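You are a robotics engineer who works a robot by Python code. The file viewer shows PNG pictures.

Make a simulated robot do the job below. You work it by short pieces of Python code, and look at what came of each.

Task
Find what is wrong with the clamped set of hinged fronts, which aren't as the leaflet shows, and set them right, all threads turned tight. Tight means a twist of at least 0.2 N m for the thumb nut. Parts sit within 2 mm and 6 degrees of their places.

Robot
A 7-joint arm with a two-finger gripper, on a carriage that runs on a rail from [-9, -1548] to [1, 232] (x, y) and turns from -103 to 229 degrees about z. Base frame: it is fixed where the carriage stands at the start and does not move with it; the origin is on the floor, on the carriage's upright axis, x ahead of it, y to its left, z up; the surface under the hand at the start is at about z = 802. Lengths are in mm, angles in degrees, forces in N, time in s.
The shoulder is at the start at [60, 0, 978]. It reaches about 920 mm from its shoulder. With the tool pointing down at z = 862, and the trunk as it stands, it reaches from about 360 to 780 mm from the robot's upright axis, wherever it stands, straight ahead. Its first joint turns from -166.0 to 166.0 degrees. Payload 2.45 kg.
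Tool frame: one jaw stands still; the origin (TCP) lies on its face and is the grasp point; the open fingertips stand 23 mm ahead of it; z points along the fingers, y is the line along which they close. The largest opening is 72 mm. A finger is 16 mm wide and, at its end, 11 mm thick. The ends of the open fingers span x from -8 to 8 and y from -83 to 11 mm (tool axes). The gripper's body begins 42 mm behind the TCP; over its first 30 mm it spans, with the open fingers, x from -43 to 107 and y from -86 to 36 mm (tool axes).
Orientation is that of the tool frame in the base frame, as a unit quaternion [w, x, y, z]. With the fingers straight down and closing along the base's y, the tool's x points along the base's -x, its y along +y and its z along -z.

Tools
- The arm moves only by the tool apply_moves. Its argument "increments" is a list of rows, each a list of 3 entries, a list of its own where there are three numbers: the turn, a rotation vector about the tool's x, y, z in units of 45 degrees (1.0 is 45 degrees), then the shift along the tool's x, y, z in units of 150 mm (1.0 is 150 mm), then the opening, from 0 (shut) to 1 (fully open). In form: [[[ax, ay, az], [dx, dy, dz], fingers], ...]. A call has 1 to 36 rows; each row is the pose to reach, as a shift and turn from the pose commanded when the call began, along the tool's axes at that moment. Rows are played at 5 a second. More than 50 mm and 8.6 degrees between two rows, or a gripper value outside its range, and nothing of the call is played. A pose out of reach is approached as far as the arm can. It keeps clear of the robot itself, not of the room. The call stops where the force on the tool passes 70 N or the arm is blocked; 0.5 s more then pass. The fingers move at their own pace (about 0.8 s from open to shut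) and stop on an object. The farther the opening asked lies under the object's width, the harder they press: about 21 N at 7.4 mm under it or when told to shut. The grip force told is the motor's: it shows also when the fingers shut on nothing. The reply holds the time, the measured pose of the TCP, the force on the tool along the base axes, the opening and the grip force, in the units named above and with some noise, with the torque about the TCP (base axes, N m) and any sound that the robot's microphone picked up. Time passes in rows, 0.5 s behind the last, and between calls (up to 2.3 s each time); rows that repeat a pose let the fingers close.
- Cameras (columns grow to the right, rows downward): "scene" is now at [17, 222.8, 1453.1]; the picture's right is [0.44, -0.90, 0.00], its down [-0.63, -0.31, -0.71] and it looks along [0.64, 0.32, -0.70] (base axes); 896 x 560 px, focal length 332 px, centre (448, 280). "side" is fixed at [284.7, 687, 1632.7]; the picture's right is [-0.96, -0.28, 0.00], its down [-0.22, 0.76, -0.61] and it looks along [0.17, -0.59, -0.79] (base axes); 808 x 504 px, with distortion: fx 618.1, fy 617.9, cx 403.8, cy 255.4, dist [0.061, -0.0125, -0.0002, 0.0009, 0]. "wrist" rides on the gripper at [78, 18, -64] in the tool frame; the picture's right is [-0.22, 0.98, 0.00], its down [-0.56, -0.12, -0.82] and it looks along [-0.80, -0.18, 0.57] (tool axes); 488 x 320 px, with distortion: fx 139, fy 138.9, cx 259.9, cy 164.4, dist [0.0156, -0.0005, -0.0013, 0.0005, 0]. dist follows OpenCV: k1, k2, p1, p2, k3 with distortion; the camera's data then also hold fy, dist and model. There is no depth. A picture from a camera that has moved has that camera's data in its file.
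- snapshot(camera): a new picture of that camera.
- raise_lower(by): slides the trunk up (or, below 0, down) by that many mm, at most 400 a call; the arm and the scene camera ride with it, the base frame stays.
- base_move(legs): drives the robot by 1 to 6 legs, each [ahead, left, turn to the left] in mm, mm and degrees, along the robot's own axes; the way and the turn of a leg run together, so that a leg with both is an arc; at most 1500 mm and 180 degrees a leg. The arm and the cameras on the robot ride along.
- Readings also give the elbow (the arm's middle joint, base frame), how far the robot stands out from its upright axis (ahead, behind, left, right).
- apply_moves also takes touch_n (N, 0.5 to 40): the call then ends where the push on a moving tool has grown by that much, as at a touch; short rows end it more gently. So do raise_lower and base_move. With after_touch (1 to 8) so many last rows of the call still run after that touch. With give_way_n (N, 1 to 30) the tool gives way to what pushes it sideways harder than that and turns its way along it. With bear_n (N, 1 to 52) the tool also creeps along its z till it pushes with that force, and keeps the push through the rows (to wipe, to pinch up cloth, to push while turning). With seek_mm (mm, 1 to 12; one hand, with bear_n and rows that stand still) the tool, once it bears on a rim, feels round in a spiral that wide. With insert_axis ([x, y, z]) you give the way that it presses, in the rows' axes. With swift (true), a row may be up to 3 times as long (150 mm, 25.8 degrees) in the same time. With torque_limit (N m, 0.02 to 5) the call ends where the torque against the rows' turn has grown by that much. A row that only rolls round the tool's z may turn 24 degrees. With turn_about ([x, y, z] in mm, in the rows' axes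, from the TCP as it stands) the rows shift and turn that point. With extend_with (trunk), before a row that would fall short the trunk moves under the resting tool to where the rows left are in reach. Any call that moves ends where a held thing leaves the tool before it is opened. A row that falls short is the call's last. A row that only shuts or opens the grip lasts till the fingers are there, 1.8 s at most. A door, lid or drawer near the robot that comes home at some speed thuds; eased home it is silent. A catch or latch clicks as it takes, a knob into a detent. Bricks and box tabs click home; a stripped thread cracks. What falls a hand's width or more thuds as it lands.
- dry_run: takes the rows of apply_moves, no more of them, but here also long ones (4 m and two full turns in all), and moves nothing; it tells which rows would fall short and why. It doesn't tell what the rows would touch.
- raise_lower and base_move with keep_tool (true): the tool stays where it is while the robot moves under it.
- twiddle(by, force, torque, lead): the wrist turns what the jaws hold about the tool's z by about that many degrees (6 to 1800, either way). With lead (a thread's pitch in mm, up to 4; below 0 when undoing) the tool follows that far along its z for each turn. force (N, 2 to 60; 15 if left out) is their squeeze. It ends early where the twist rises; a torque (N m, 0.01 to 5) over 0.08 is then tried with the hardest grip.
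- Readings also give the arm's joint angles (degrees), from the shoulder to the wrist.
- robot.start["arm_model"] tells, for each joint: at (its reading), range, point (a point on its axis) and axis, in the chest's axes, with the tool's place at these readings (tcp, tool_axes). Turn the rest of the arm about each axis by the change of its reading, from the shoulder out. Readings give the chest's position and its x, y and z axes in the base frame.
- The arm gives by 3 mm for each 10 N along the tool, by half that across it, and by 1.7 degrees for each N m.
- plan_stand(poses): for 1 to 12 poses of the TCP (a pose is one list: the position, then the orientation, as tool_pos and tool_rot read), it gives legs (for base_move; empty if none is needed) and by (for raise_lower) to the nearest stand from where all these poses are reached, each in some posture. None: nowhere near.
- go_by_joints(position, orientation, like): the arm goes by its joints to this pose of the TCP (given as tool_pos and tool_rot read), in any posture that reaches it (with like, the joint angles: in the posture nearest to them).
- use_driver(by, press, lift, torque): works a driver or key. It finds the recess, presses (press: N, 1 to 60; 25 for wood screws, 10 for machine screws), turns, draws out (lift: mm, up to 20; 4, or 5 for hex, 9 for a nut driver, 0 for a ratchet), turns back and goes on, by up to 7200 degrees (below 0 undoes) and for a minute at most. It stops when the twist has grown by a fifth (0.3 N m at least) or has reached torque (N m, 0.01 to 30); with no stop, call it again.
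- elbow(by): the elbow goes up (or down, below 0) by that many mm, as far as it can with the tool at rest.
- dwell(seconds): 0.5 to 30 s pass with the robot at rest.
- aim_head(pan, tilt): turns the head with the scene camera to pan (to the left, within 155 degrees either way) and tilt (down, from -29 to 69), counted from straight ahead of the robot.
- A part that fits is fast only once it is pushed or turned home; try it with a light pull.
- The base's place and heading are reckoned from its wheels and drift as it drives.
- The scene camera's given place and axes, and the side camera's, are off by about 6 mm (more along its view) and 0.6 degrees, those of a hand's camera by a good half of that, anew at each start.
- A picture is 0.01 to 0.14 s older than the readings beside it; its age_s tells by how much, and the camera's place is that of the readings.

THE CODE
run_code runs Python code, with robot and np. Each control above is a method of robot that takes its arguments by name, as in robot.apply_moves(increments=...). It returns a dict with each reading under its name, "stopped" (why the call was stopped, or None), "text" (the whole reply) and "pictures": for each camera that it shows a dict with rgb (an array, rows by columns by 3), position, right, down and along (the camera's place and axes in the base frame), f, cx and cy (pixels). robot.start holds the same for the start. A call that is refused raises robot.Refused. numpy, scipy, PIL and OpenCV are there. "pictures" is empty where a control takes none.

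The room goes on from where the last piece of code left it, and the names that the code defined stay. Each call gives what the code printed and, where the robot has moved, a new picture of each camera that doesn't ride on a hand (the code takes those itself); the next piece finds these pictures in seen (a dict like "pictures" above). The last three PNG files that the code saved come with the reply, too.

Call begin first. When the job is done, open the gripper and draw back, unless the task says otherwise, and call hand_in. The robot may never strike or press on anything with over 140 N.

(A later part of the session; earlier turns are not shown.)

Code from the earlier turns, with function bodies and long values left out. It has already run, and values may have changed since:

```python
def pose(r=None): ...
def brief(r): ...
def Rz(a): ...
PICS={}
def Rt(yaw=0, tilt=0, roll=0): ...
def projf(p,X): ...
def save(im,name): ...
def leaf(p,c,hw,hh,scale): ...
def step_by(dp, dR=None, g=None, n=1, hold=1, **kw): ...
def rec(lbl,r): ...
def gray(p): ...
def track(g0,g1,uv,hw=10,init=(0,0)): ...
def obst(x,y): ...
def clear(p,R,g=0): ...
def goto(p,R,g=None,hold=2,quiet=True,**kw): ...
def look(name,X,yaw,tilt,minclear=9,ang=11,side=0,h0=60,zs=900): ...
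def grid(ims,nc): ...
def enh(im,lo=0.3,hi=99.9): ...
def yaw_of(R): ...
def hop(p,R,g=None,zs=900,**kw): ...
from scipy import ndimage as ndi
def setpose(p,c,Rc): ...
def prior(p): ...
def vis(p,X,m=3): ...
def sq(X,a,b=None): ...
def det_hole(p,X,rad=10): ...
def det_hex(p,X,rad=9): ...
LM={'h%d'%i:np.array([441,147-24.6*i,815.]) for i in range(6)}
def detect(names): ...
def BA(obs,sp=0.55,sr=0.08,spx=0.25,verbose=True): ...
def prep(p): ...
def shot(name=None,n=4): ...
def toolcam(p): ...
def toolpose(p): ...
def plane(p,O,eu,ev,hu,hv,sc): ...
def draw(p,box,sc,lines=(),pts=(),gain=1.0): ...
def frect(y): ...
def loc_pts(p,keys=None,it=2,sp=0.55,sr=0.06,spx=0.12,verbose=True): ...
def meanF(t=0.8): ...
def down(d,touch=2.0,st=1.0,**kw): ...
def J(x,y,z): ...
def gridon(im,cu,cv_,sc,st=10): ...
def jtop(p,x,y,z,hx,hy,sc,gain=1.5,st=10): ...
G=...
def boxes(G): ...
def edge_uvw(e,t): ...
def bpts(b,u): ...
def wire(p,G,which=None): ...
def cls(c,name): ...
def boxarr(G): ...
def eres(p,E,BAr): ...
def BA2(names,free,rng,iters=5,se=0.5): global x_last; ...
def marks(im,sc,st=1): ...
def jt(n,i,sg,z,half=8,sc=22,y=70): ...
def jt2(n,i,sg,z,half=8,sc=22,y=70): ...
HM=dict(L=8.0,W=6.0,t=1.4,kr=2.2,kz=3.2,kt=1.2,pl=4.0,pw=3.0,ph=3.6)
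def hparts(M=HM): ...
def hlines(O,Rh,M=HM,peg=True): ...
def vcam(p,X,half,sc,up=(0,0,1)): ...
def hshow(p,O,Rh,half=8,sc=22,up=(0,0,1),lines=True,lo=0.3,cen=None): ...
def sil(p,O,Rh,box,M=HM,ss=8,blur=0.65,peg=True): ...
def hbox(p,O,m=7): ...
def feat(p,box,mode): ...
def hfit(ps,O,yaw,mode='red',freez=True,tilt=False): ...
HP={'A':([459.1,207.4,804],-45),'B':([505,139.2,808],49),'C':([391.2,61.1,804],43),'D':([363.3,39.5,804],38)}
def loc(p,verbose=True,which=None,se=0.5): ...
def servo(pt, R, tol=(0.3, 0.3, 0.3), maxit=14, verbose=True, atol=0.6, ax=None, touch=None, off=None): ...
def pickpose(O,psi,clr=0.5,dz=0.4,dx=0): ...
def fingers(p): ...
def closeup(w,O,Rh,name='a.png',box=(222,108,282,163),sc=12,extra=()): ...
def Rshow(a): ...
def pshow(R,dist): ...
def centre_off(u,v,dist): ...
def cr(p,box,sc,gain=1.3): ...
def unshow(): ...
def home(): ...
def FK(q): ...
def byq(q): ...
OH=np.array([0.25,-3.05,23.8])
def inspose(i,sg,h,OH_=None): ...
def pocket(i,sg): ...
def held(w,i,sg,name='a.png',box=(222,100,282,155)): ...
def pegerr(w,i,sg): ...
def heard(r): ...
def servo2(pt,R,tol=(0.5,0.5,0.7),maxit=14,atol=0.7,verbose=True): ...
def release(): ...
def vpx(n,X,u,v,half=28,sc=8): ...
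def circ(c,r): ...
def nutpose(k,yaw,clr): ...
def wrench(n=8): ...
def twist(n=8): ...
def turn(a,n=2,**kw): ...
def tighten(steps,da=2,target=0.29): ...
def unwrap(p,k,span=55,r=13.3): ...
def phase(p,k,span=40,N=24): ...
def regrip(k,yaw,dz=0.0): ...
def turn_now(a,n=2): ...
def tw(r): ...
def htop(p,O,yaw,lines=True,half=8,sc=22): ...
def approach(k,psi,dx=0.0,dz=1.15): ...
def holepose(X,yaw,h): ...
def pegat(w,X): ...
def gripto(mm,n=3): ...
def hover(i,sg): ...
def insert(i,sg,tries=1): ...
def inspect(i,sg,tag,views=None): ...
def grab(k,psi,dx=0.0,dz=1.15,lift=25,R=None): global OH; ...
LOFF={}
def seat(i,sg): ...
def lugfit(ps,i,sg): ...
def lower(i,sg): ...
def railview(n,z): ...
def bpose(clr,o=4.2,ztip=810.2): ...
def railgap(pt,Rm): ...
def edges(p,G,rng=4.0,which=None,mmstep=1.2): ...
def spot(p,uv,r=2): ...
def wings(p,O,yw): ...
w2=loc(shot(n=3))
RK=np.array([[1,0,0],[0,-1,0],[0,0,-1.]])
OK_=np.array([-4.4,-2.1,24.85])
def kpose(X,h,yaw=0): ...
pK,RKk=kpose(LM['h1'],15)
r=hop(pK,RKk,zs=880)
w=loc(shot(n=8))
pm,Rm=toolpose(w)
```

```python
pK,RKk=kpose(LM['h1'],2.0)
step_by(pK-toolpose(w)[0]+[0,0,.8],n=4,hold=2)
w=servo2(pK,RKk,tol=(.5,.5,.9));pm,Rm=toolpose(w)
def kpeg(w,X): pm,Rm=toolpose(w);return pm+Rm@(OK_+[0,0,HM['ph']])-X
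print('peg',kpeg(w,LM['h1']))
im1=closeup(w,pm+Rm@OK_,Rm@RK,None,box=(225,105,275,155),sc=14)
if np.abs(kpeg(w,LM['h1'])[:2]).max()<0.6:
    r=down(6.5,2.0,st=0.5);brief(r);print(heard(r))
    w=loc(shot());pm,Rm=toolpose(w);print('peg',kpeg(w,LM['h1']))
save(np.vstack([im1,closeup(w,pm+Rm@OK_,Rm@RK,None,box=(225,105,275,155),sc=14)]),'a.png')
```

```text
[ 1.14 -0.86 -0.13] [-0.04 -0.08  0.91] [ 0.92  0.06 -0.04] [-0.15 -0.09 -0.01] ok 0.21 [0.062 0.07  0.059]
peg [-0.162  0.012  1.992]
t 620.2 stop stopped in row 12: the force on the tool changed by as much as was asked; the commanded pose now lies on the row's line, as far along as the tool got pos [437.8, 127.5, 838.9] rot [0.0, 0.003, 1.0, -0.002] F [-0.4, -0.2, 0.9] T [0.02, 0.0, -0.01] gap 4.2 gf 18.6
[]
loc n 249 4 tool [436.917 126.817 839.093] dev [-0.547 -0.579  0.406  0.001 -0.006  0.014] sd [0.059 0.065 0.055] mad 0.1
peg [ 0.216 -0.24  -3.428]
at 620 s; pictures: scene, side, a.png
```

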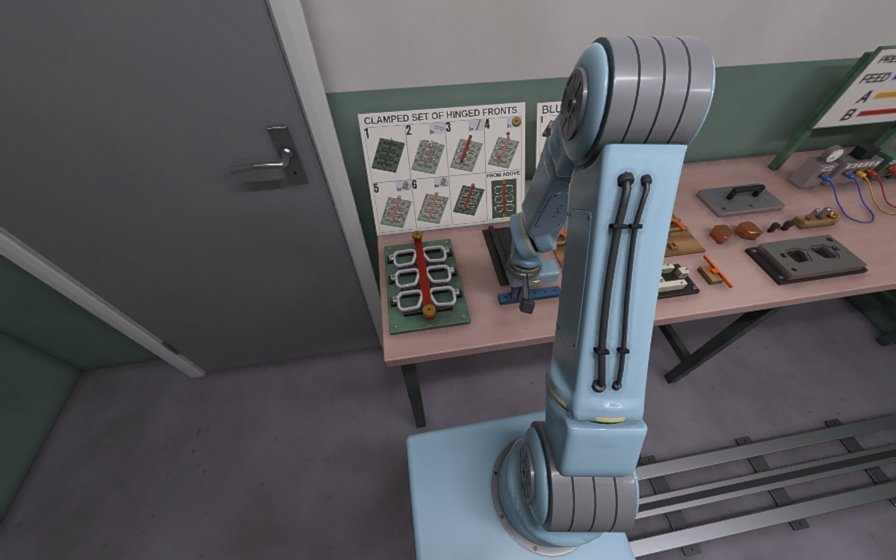

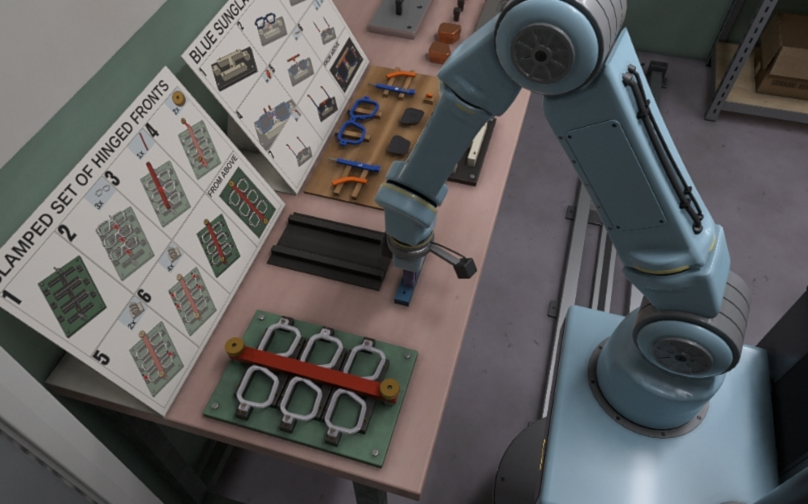

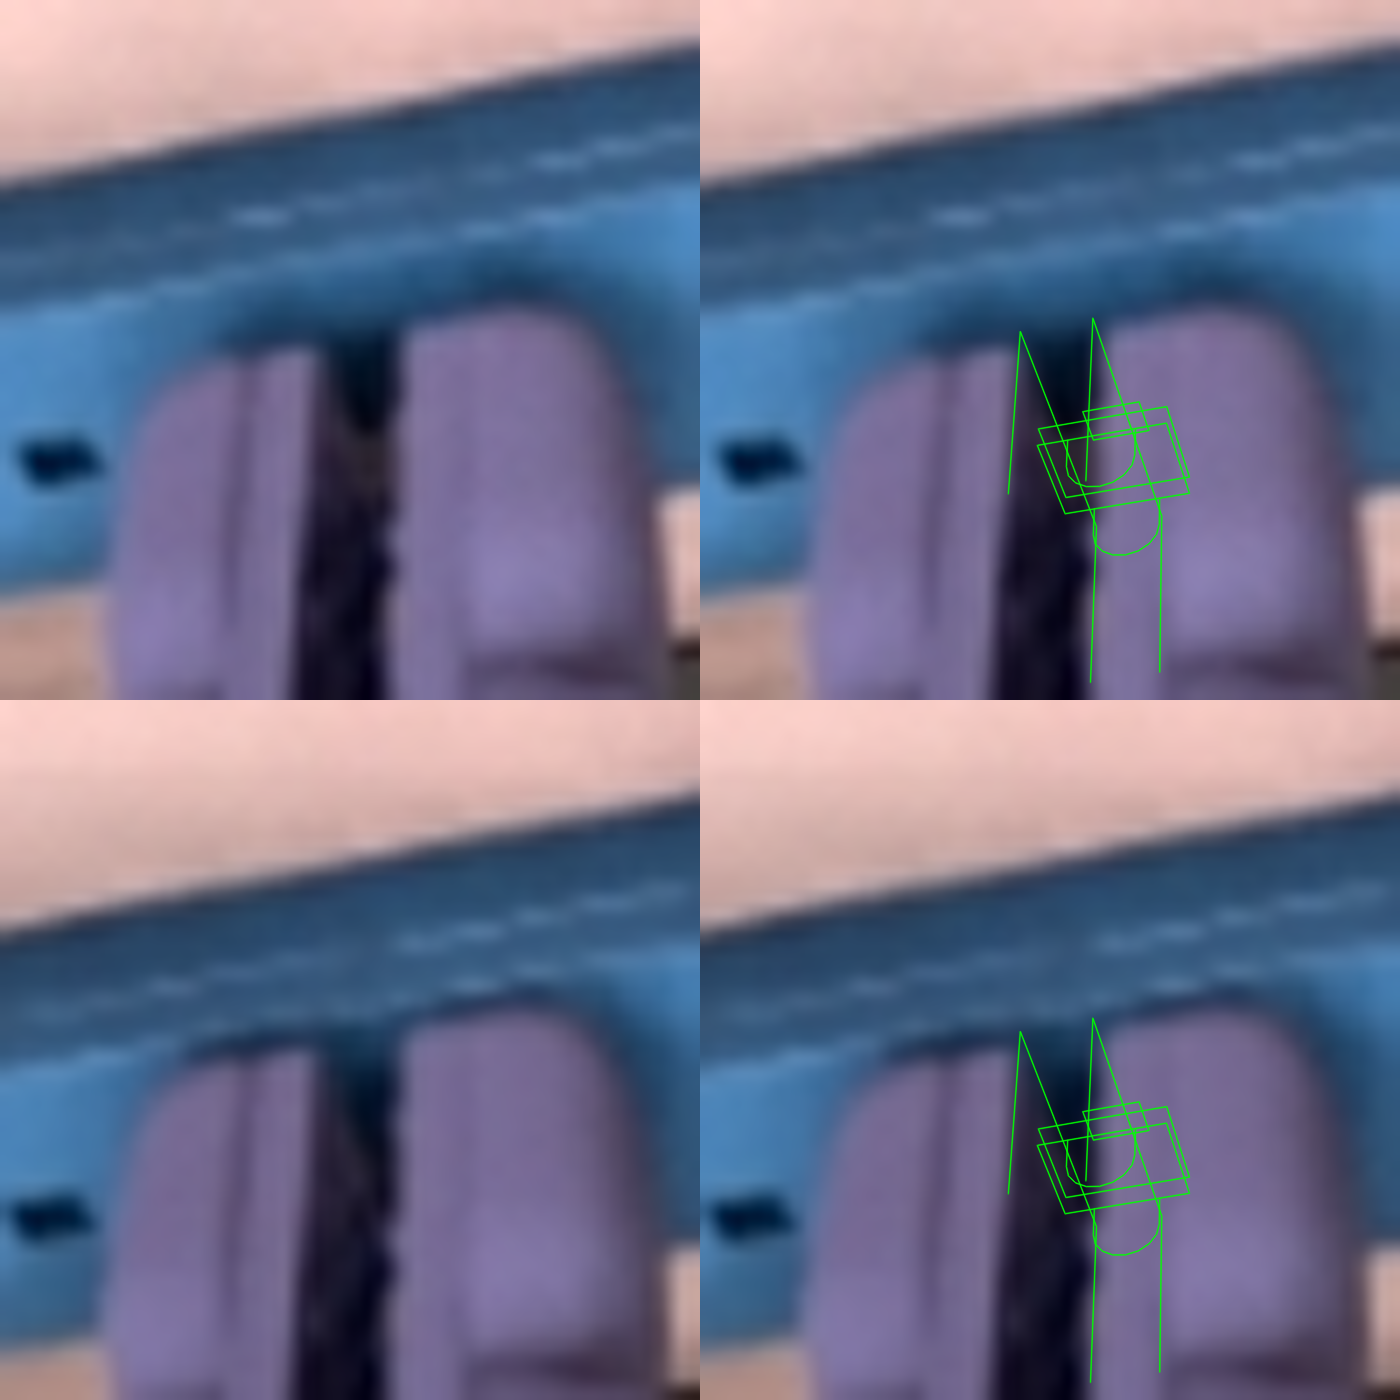

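```python
r=step_by([0,0,0],g=13/72,hold=3);print('open',r['finger_gap'],heard(r))
R_=pose()[1];r=step_by(R_@[0,3.5,0]+[0,0,0.8],n=3,hold=1);print(heard(r),r['contact_force'])
w=loc(shot(n=6));im1=closeup(w,LM['h1'],Rz(-0.39),None,box=(222,105,277,160),sc=12)
r=step_by([0,0,20],n=5,hold=1);print(heard(r),r['contact_force'])
w=loc(shot(n=6));im2=closeup(w,LM['h1'],Rz(-0.39),None,box=(222,95,277,150),sc=12)
save(np.vstack([im1,im2]),'a.png')
```

```text
open 12.6 []
[] [1.6, -0.3, -0.1]
loc n 244 2 tool [436.303 130.404 838.684] dev [-0.055 -0.296  0.341 -0.004 -0.011  0.028] sd [0.064 0.069 0.059] mad 0.07
[] [0.5, 0.0, 0.1]
loc n 229 4 tool [437.087 130.78  858.528] dev [ 0.009 -0.103 -0.128  0.009 -0.005  0.037] sd [0.072 0.079 0.072] mad 0.09
at 624 s; pictures: scene, side, a.png
```

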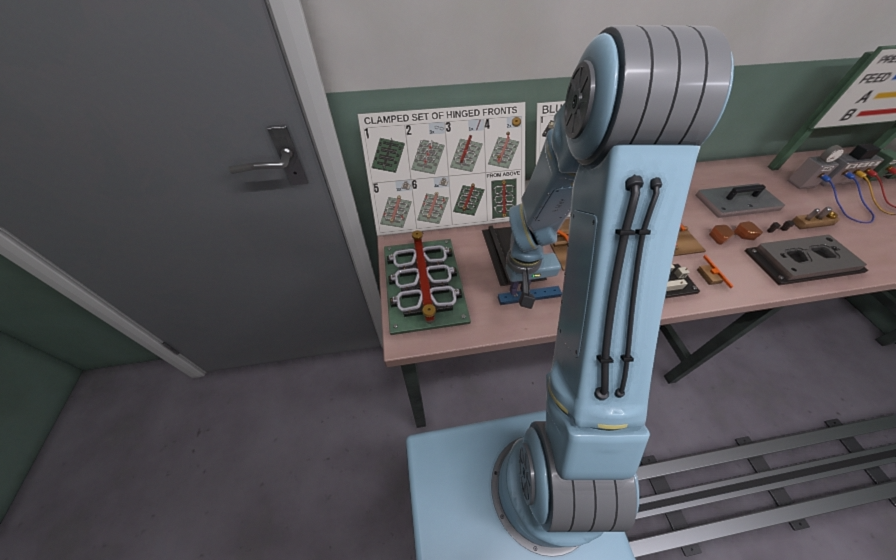

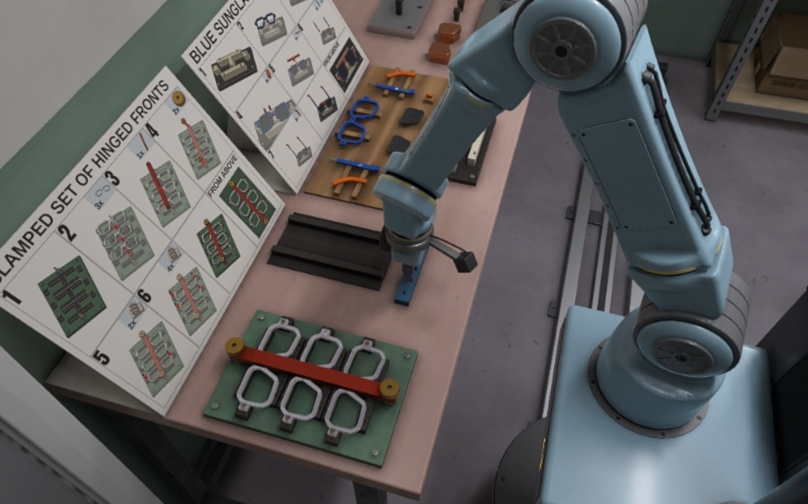

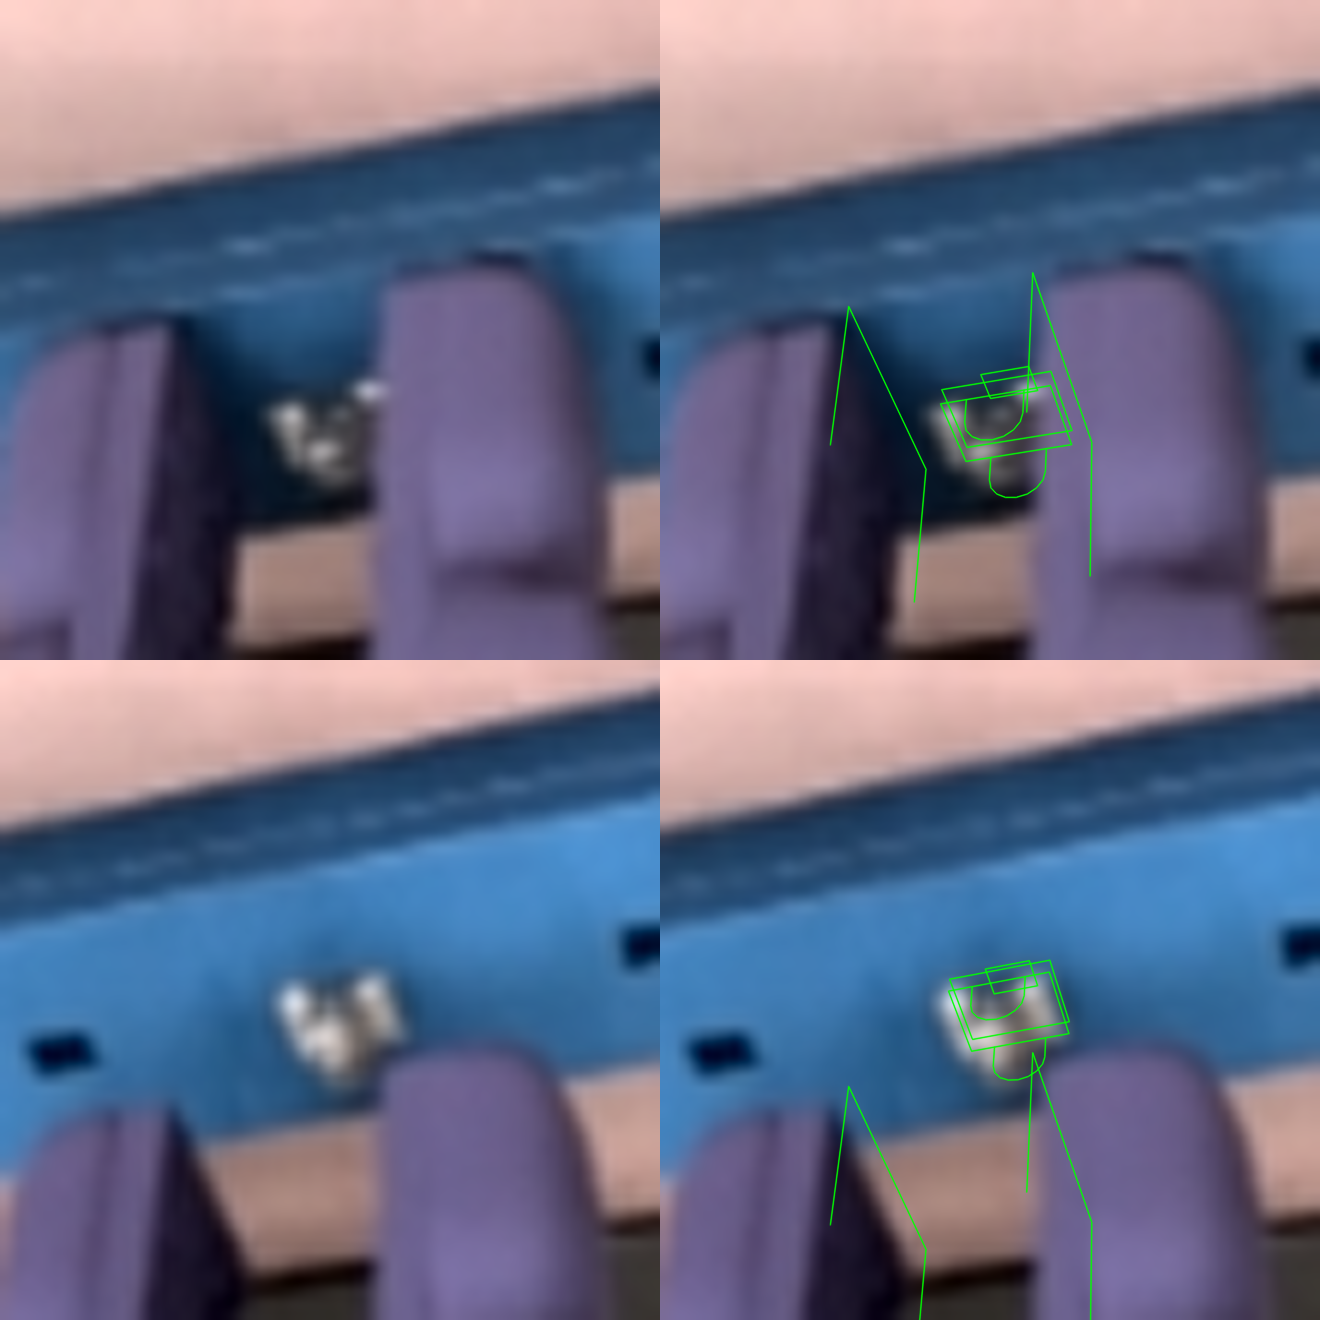

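```python
print(wings(w,LM['h1'],-0.39),LM['h1'])
wr0=w
print(LOFF)
```

```text
[(array([440.497, 127.085, 816.279]), np.float32(81.40583)), (array([441.477, 121.409, 816.279]), np.float32(79.05417))] [441.096 124.849 814.879]
{(2, -1): (np.float64(-0.40265959104599147), np.float64(0.4815068136124242))}
at 624 s; pictures: none, as the robot has not moved
```

```python
ws=[wr0]
for psi in (45,89.6):
    p1,R=pickpose(LM['h1'],psi,clr=3,dz=1.15)
    r=hop(p1+[0,0,26],R,g=14/72,zs=866);ws.append(loc(shot(n=6)))
print(r['joint angles'])
O2,y2=hfit(ws,LM['h1'],-0.39,'red',freez=False)
O3,y3=hfit(ws,LM['h1'],-0.39,'red',freez=True)
save(grid([hshow(p,O2,Rz(y2),lines=l) for l in (False,True) for p in ws],3),'a.png')
```

```text
loc n 189 4 tool [436.983 128.536 865.3  ] dev [-0.058  0.208  0.29  -0.007 -0.001 -0.077] sd [0.07  0.067 0.071] mad 0.1
loc n 48 2 tool [434.759 124.388 863.098] dev [-0.324 -0.825 -0.095 -0.003  0.004  0.024] sd [0.099 0.104 0.254] mad 0.1
[29.8, 28.1, 23.6, 129.9, -32.9, 30.4, -82.9]
2 views [441.674 124.582 814.879] yaw -2.1 tilt [] res 0.36
2 views [441.312 124.127 815.774] yaw -1.2 tilt [] res 0.35
at 628 s; pictures: scene, side, a.png
```

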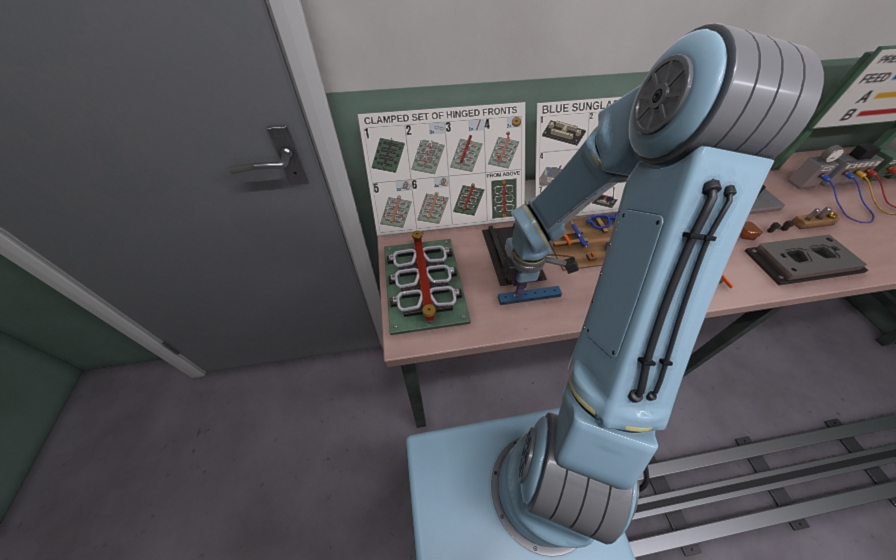

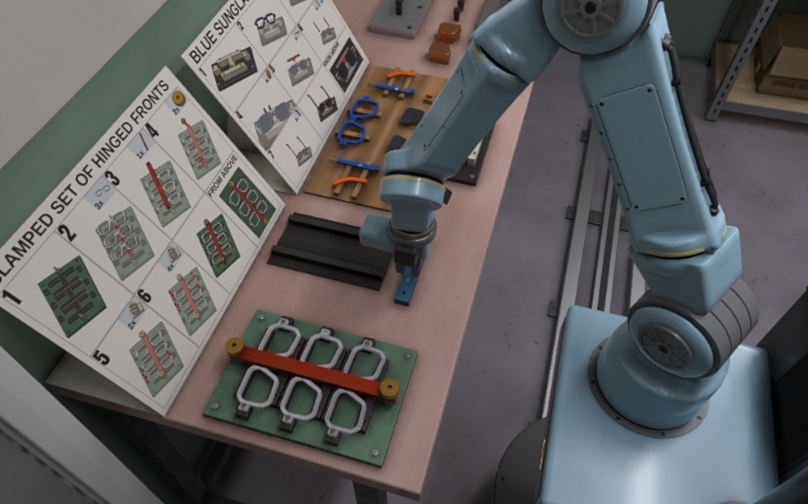

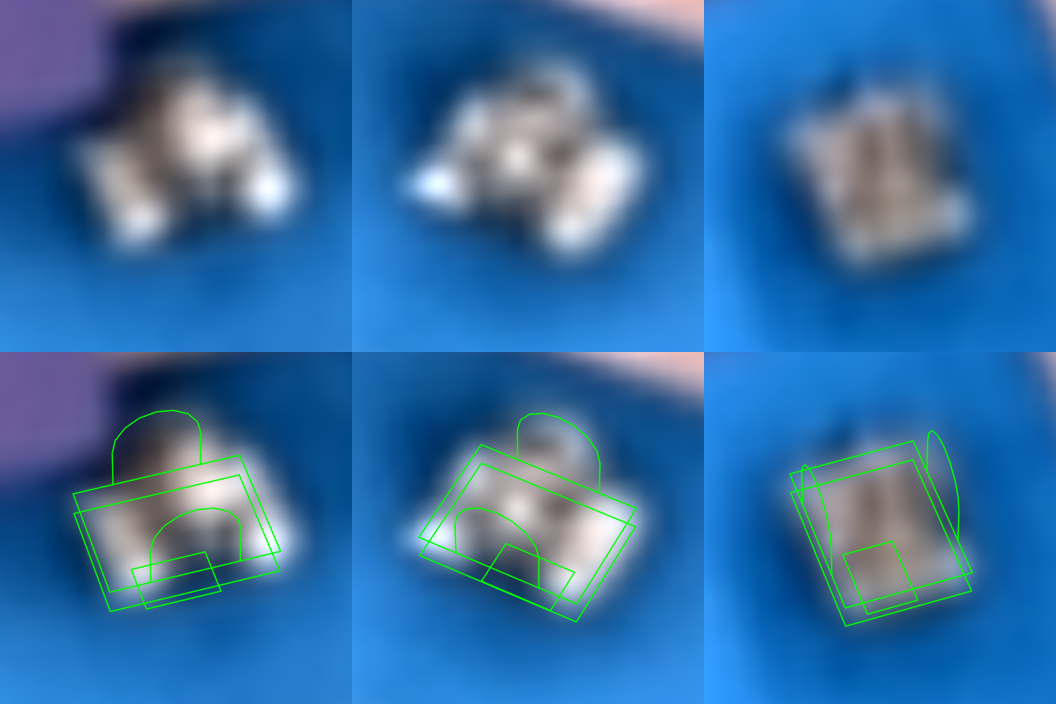

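```python
HP['R']=(np.array([441.55,124.3,814.88]),-1.0)
w=approach('R',89.6)
```

```text
[29.8, 28.8, 23.2, 129.9, -33.4, 29.6, -82.9]
[-2.58 -1.46 -0.64] [-0.37 -0.48 -0.27] ok 0.2 [0.093 0.103 0.26 ]
[1.41 0.08 0.  ] [0.34 1.08 0.99] [ 0.64 -0.54 -0.7 ] ok 0.23 [0.09  0.099 0.235]
t 634.0 stop None pos [436.1, 122.5, 840.0] rot [0.001, -0.706, 0.709, 0.0] F [-0.1, -0.3, 0.0] T [-0.03, 0.01, -0.01] gap 13.3 gf 0.0
loc n 44 2 tool [436.575 122.245 839.854] dev [ 0.151  0.142  0.105 -0.009 -0.006  0.03 ] sd [0.085 0.108 0.215] mad 0.13
err [-2.089  0.239  1.324]
at 634 s; pictures: scene, side, a.png
```

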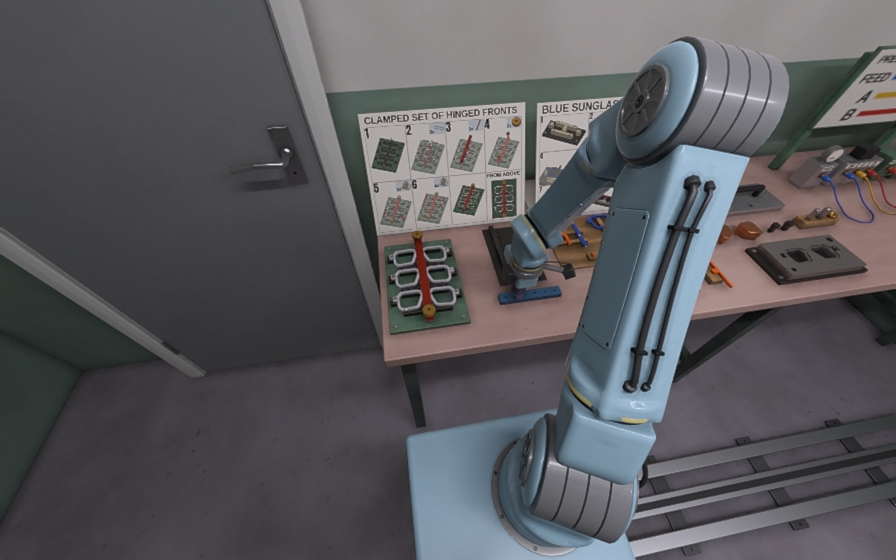

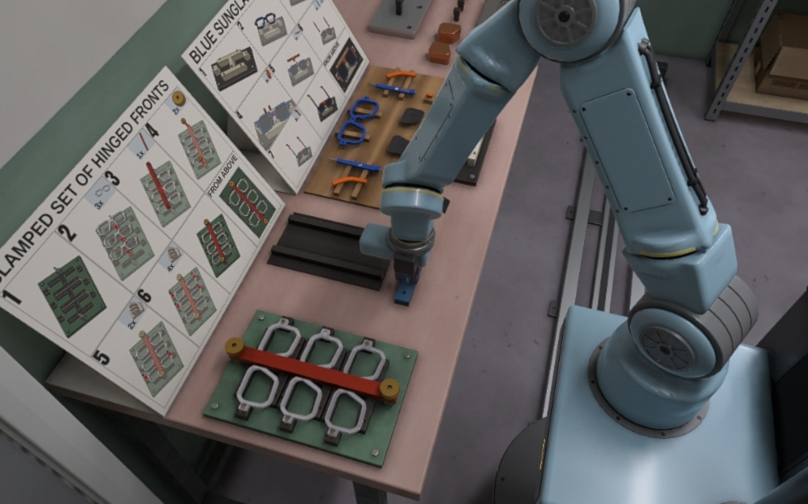

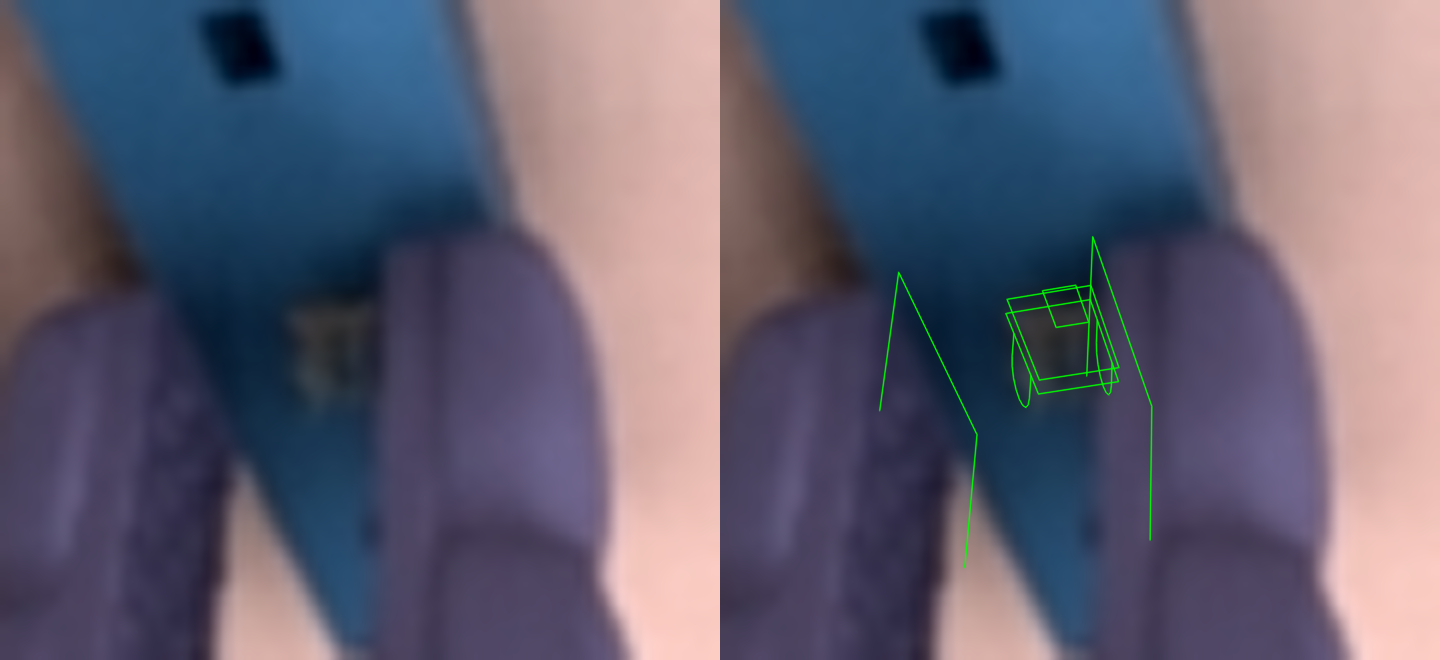

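```python
w=grab('R',89.6);print(OH)
```

```text
[-2.1  -1.46  1.32] [-0.23 -1.2   0.6 ] [0.84 0.18 0.28] [ 0.87  0.25 -0.94] [ 0.87  0.27 -0.9 ] [0.87 0.28 0.2 ] [0.12 0.7  0.28] [0.17 0.71 0.3 ] [-0.74 -0.54 -0.7 ] [ 0.21 -0.36 -0.57] [0.05 0.68 0.47] [ 0.25 -0.32  0.2 ] ok 0.25 [0.083 0.099 0.208]
grip 10.3 -> 10.7 0.0 []
grip 7.0 -> 6.5 0.0 []
grip 0 -> 6.1 19.8 []
loc n 46 2 tool [437.979 124.59  838.739] dev [ 0.613  0.241  0.934  0.002 -0.002  0.04 ] sd [0.082 0.097 0.2  ] mad 0.09
hinge in tool [ 0.301 -3.527 23.865]
t 646.1 stop None pos [436.2, 124.4, 863.5] rot [0.001, -0.706, 0.709, 0.0] F [-0.2, 0.6, 0.0] T [-0.01, -0.03, 0.05] gap 6.1 gf 20.4
loc n 49 3 tool [437.302 123.971 863.267] dev [ 0.337  0.095 -0.108 -0.009 -0.006  0.02 ] sd [0.088 0.102 0.247] mad 0.08
[ 0.301 -3.05  23.865]
at 646 s; pictures: scene, side, a.png
```

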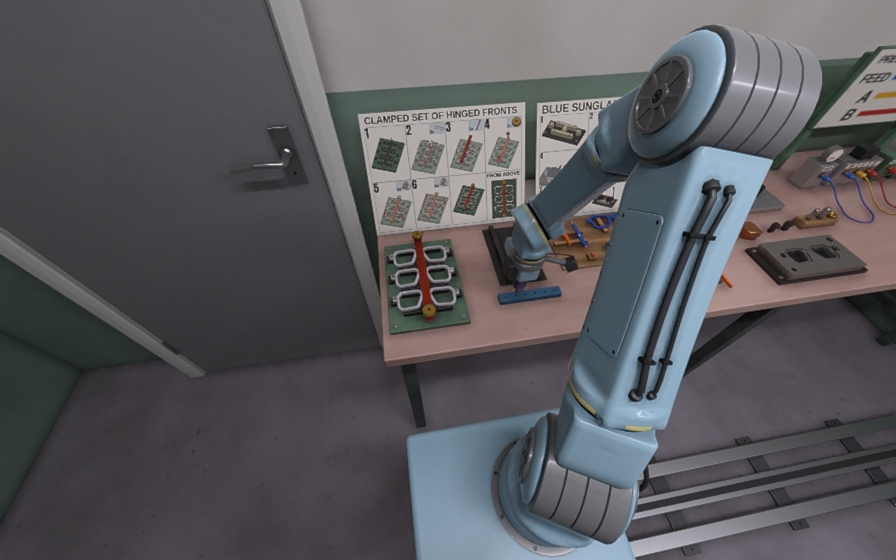

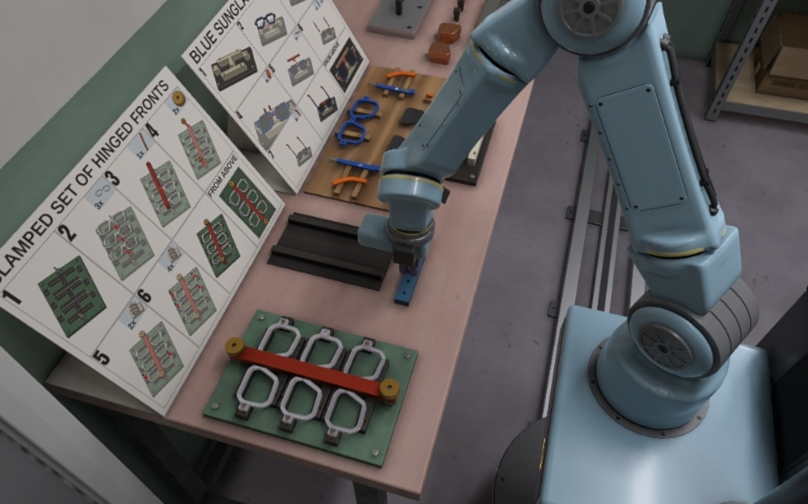

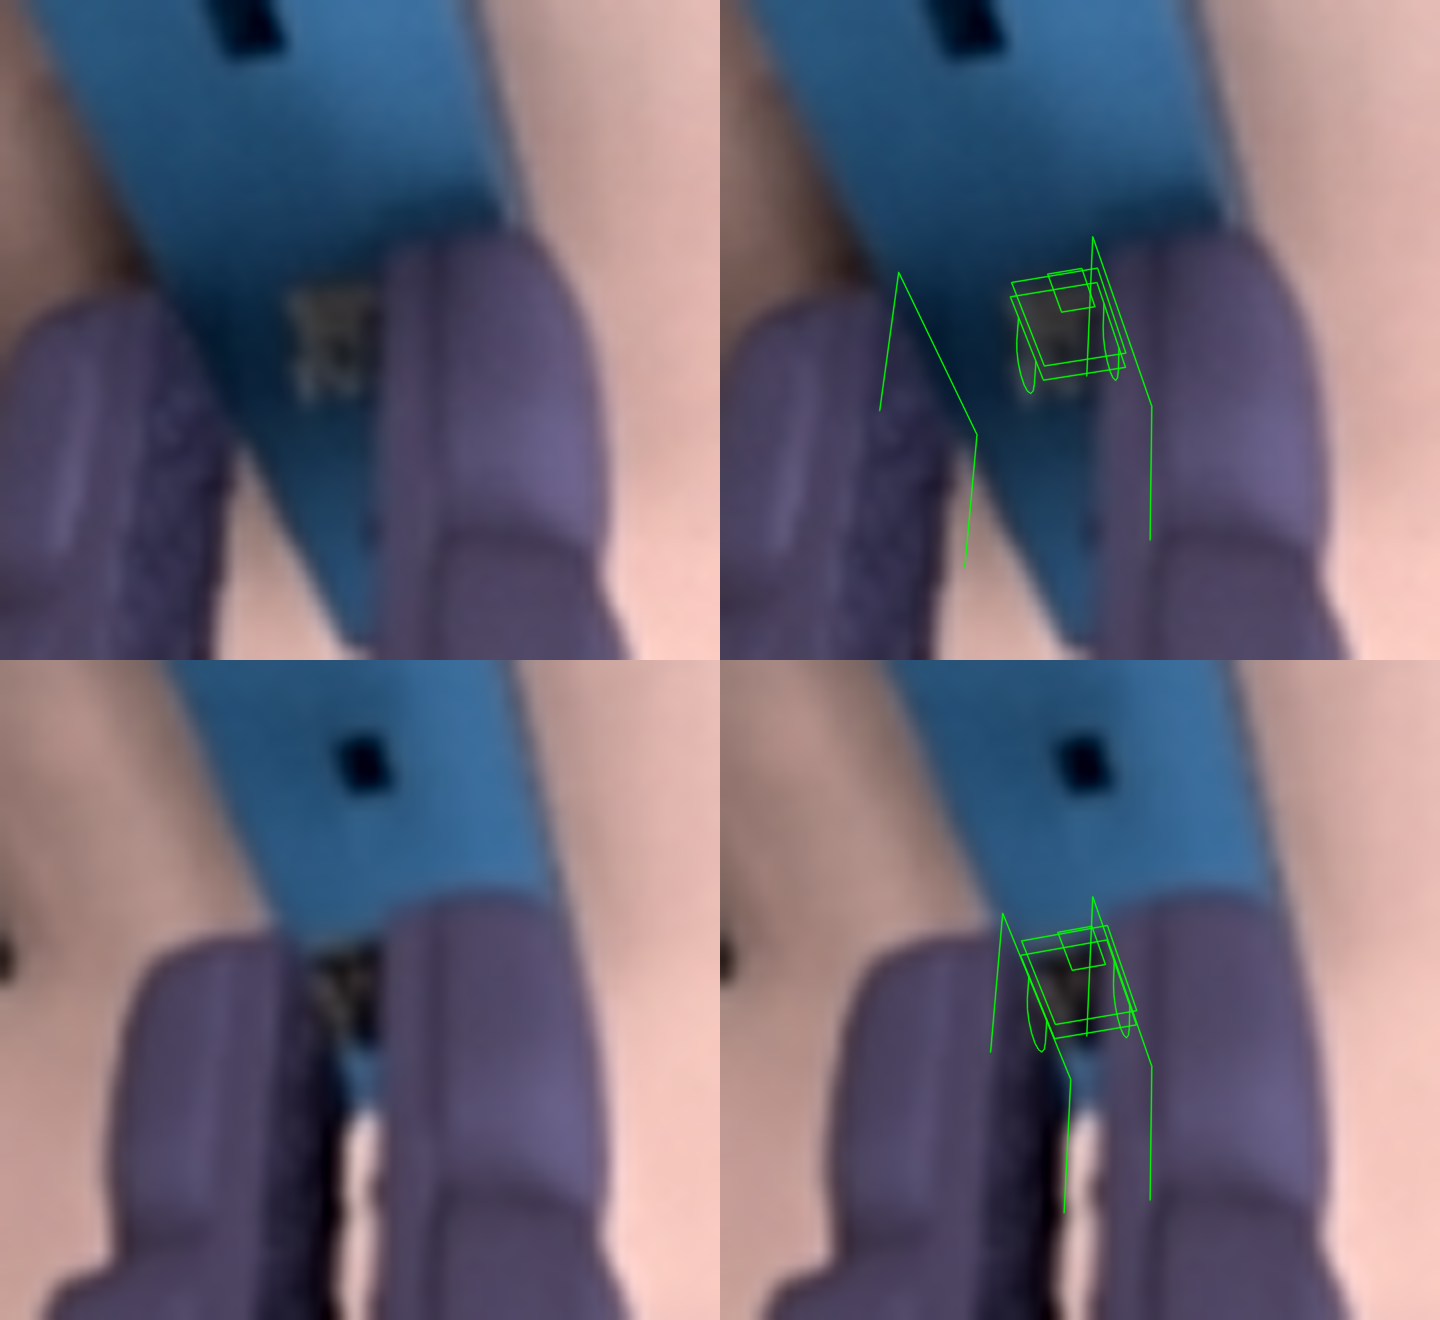

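```python
print(list(PICS.keys()))
wh0=w
pI,RI=inspose(1,-1,12);r=hop(pI,RI,zs=905);print(r['finger_gap'],r['gripper_force'],r['joint angles'],heard(r))
w=servo2(pI,RI,tol=(.7,.7,1));w=loc(shot('mr12',n=8));s1=lugfit([w],1,-1)
im1=held(w,1,-1,None)
save(im1,'a.png');save(w['rgb'],'b.png')
```

```text
['jig0', 'h1a', 'leaf1', 'leaf2', 'leaf3', 'j0', 'j1', 'j2', 'j3', 'j4', 'j5', 'j6', 'A0', 'A1', 'A2', 'A3', 'A4', 'A5', 'C0', 'C1', 'C2', 'C3', 'B0', 'B1', 'B2', 'B3', 'B4', 'B5', 'B6', 'R0', 'R1', 'R2', 'R3', 'R4', 'R5', 'LNRa', 'LMRa', 'LFRa', 'LFLa', 'LMLa', 'LNLa', 'LNLb', 'LMLb', 'LFLb', 'LFRb', 'LMRb', 'LNRb', 'T0', 'T1', 'T2', 'T3', 'tt', 'tr0', 'tr1', 'iNL0', 'iNL1', 'iNL2', 'nutN0', 'nutN1', 'nutF0', 'nutF1', 'D0', 'D1', 'D2', 'D3', 'iFL0', 'iFL1', 'iFL2']
6.1 20.4 [11.0, 35.9, 25.6, 111.2, -34.8, 44.4, -72.4] []
[-1.2   0.92  1.23] [0.19 0.92 0.38] [ 0.4  -0.54  0.34] ok 0.27 [0.078 0.065 0.079]
loc n 303 0 tool [528.415 262.151 871.692] dev [-0.42  -0.549  0.067  0.013  0.045  0.025] sd [0.076 0.065 0.079] mad 0.13
lug 1 -1 n 12 shift [-0.124  0.069] res 0.03
at 650 s; pictures: scene, side, a.png, b.png
```

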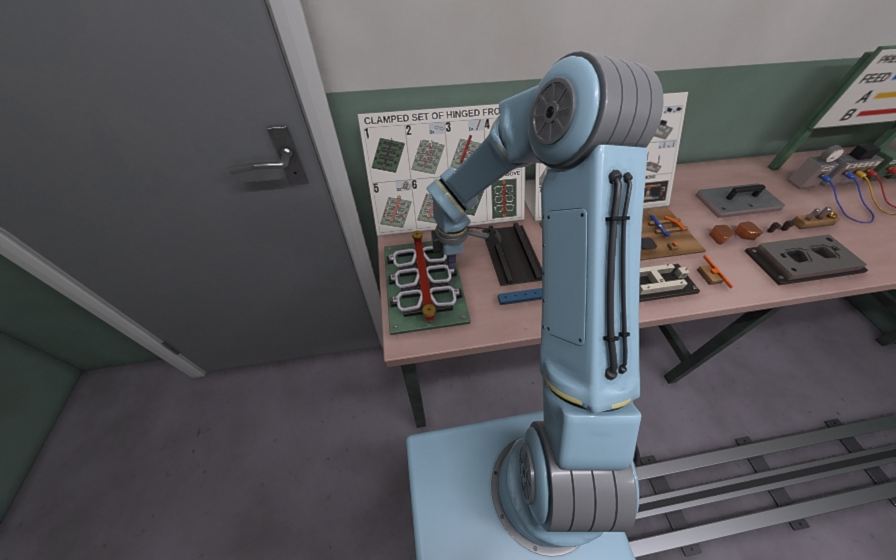

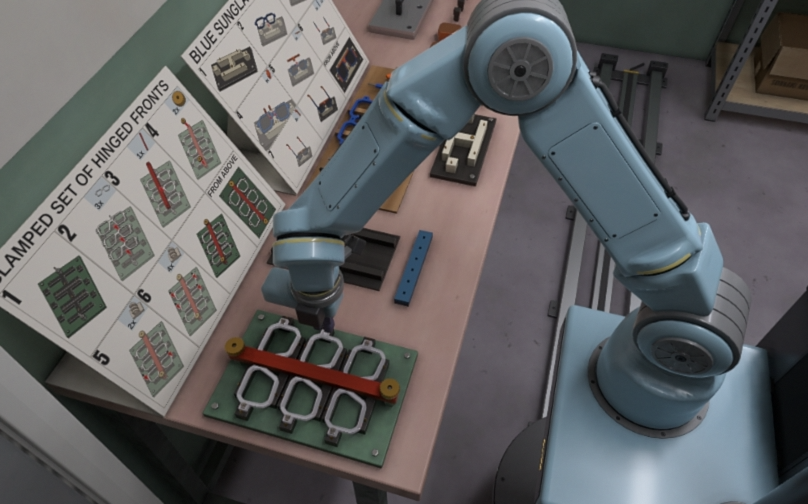

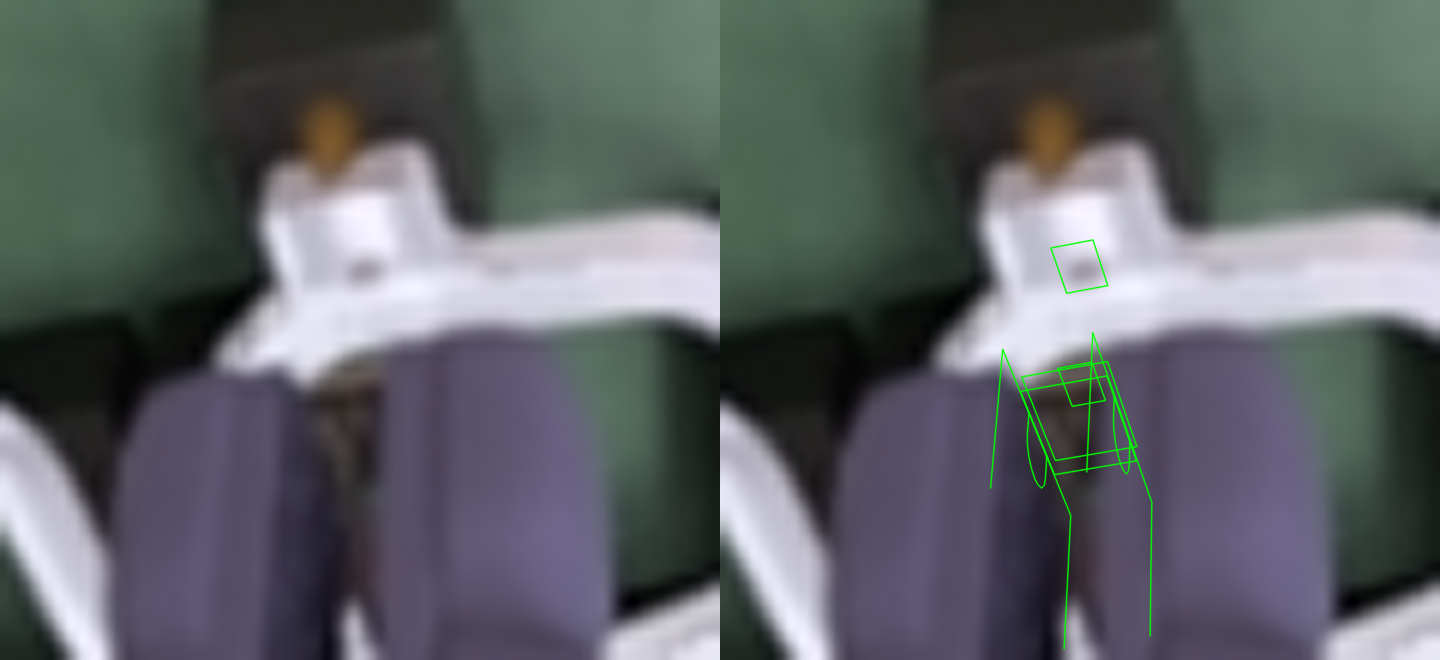

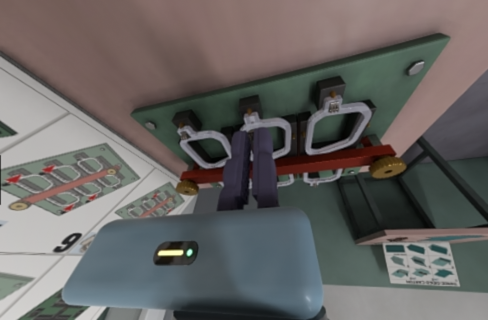

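```python
def prof(w,y,z,xs,ch):
    pm,Rm=toolpose(w);uv=projf(w,[pm+Rm@[x,y,z] for x in xs]);im=w['rgb'].astype(float)
    F=im[...,ch] if isinstance(ch,int) else im@np.array(ch)
    return ndi.map_coordinates(F,[uv[:,1],uv[:,0]],order=3)
xs=np.arange(-10,9.1,0.5)
np.set_printoptions(linewidth=250)
print(xs)
for y in(-3.0,-4.0,-5.0):
    print(y,prof(wh0,y,OH[2],xs,2).round(0).astype(int))
for y in(-3.0,-4.0,-5.0):
    print(y,prof(w,y,OH[2],xs,1).round(0).astype(int))
```

```text
[-10.   -9.5  -9.   -8.5  -8.   -7.5  -7.   -6.5  -6.   -5.5  -5.   -4.5  -4.   -3.5  -3.   -2.5  -2.   -1.5  -1.   -0.5   0.    0.5   1.    1.5   2.    2.5   3.    3.5   4.    4.5   5.    5.5   6.    6.5   7.    7.5   8.    8.5   9. ]
-3.0 [63 63 63 64 64 63 61 58 54 49 46 43 39 35 32 29 28 29 30 33 35 33 29 28 32 40 48 57 65 71 75 77 79 79 79 80 80 80 80]
-4.0 [64 65 66 67 66 63 57 49 40 33 28 24 22 22 23 25 26 28 30 30 29 27 24 24 30 39 49 59 66 71 74 76 77 78 79 79 80 79 79]
-5.0 [70 72 73 74 72 68 62 54 47 40 36 34 34 36 38 38 37 35 35 35 35 34 32 30 33 41 51 60 68 71 73 74 76 77 77 77 78 78 78]
-3.0 [ 48  48  48  48  48  48  46  45  42  39  36  33  30  28  26  25  25  26  29  32  33  32  29  27  31  39  49  54  55  61  81 108 128 136 137 137 137 138 139]
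-4.0 [ 46  45  46  46  45  42  38  33  27  23  21  19  19  20  21  23  25  28  30  31  31  29  25  23  28  37  46  55  66  83 105 126 137 139 138 138 139 139 140]
-5.0 [ 38  37  37  37  36  33  30  27  26  26  27  29  31  34  36  36  36  35  34  34  34  32  28  24  27  35  47  64  85 108 125 134 137 138 139 139 139 138 135]
at 650 s; pictures: none, as the robot has not moved
```

```python
LOFF[(1,-1)]=tuple(s1)
lower(1,-1)
r=insert(1,-1)
if r: brief(r)
```

```text
[0.   0.12 0.49] ok 0.25 [0.075 0.06  0.073]
peg [ 0.142 -0.051  2.39 ]
stopped in row 15: the force on the tool changed by as much as was asked; the commanded pose now lies on the row's line, as far along as the tool got ['heard: snap'] 6.1 20.0
loc n 287 0 tool [529.541 262.027 856.296] dev [-1.01   0.012  0.711  0.02   0.05   0.009] sd [0.073 0.057 0.071] mad 0.15
peg tip from pocket mouth [ 0.72   0.197 -3.069]
t 654.7 stop stopped in row 15: the force on the tool changed by as much as was asked; the commanded pose now lies on the row's line, as far along as the tool got pos [529.9, 262.0, 855.7] rot [-0.001, -0.706, 0.708, -0.001] F [0.3, -0.8, 0.0] T [0.0, 0.0, 0.0] gap 6.1 gf 20.0
at 655 s; pictures: scene, side, a.png
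```

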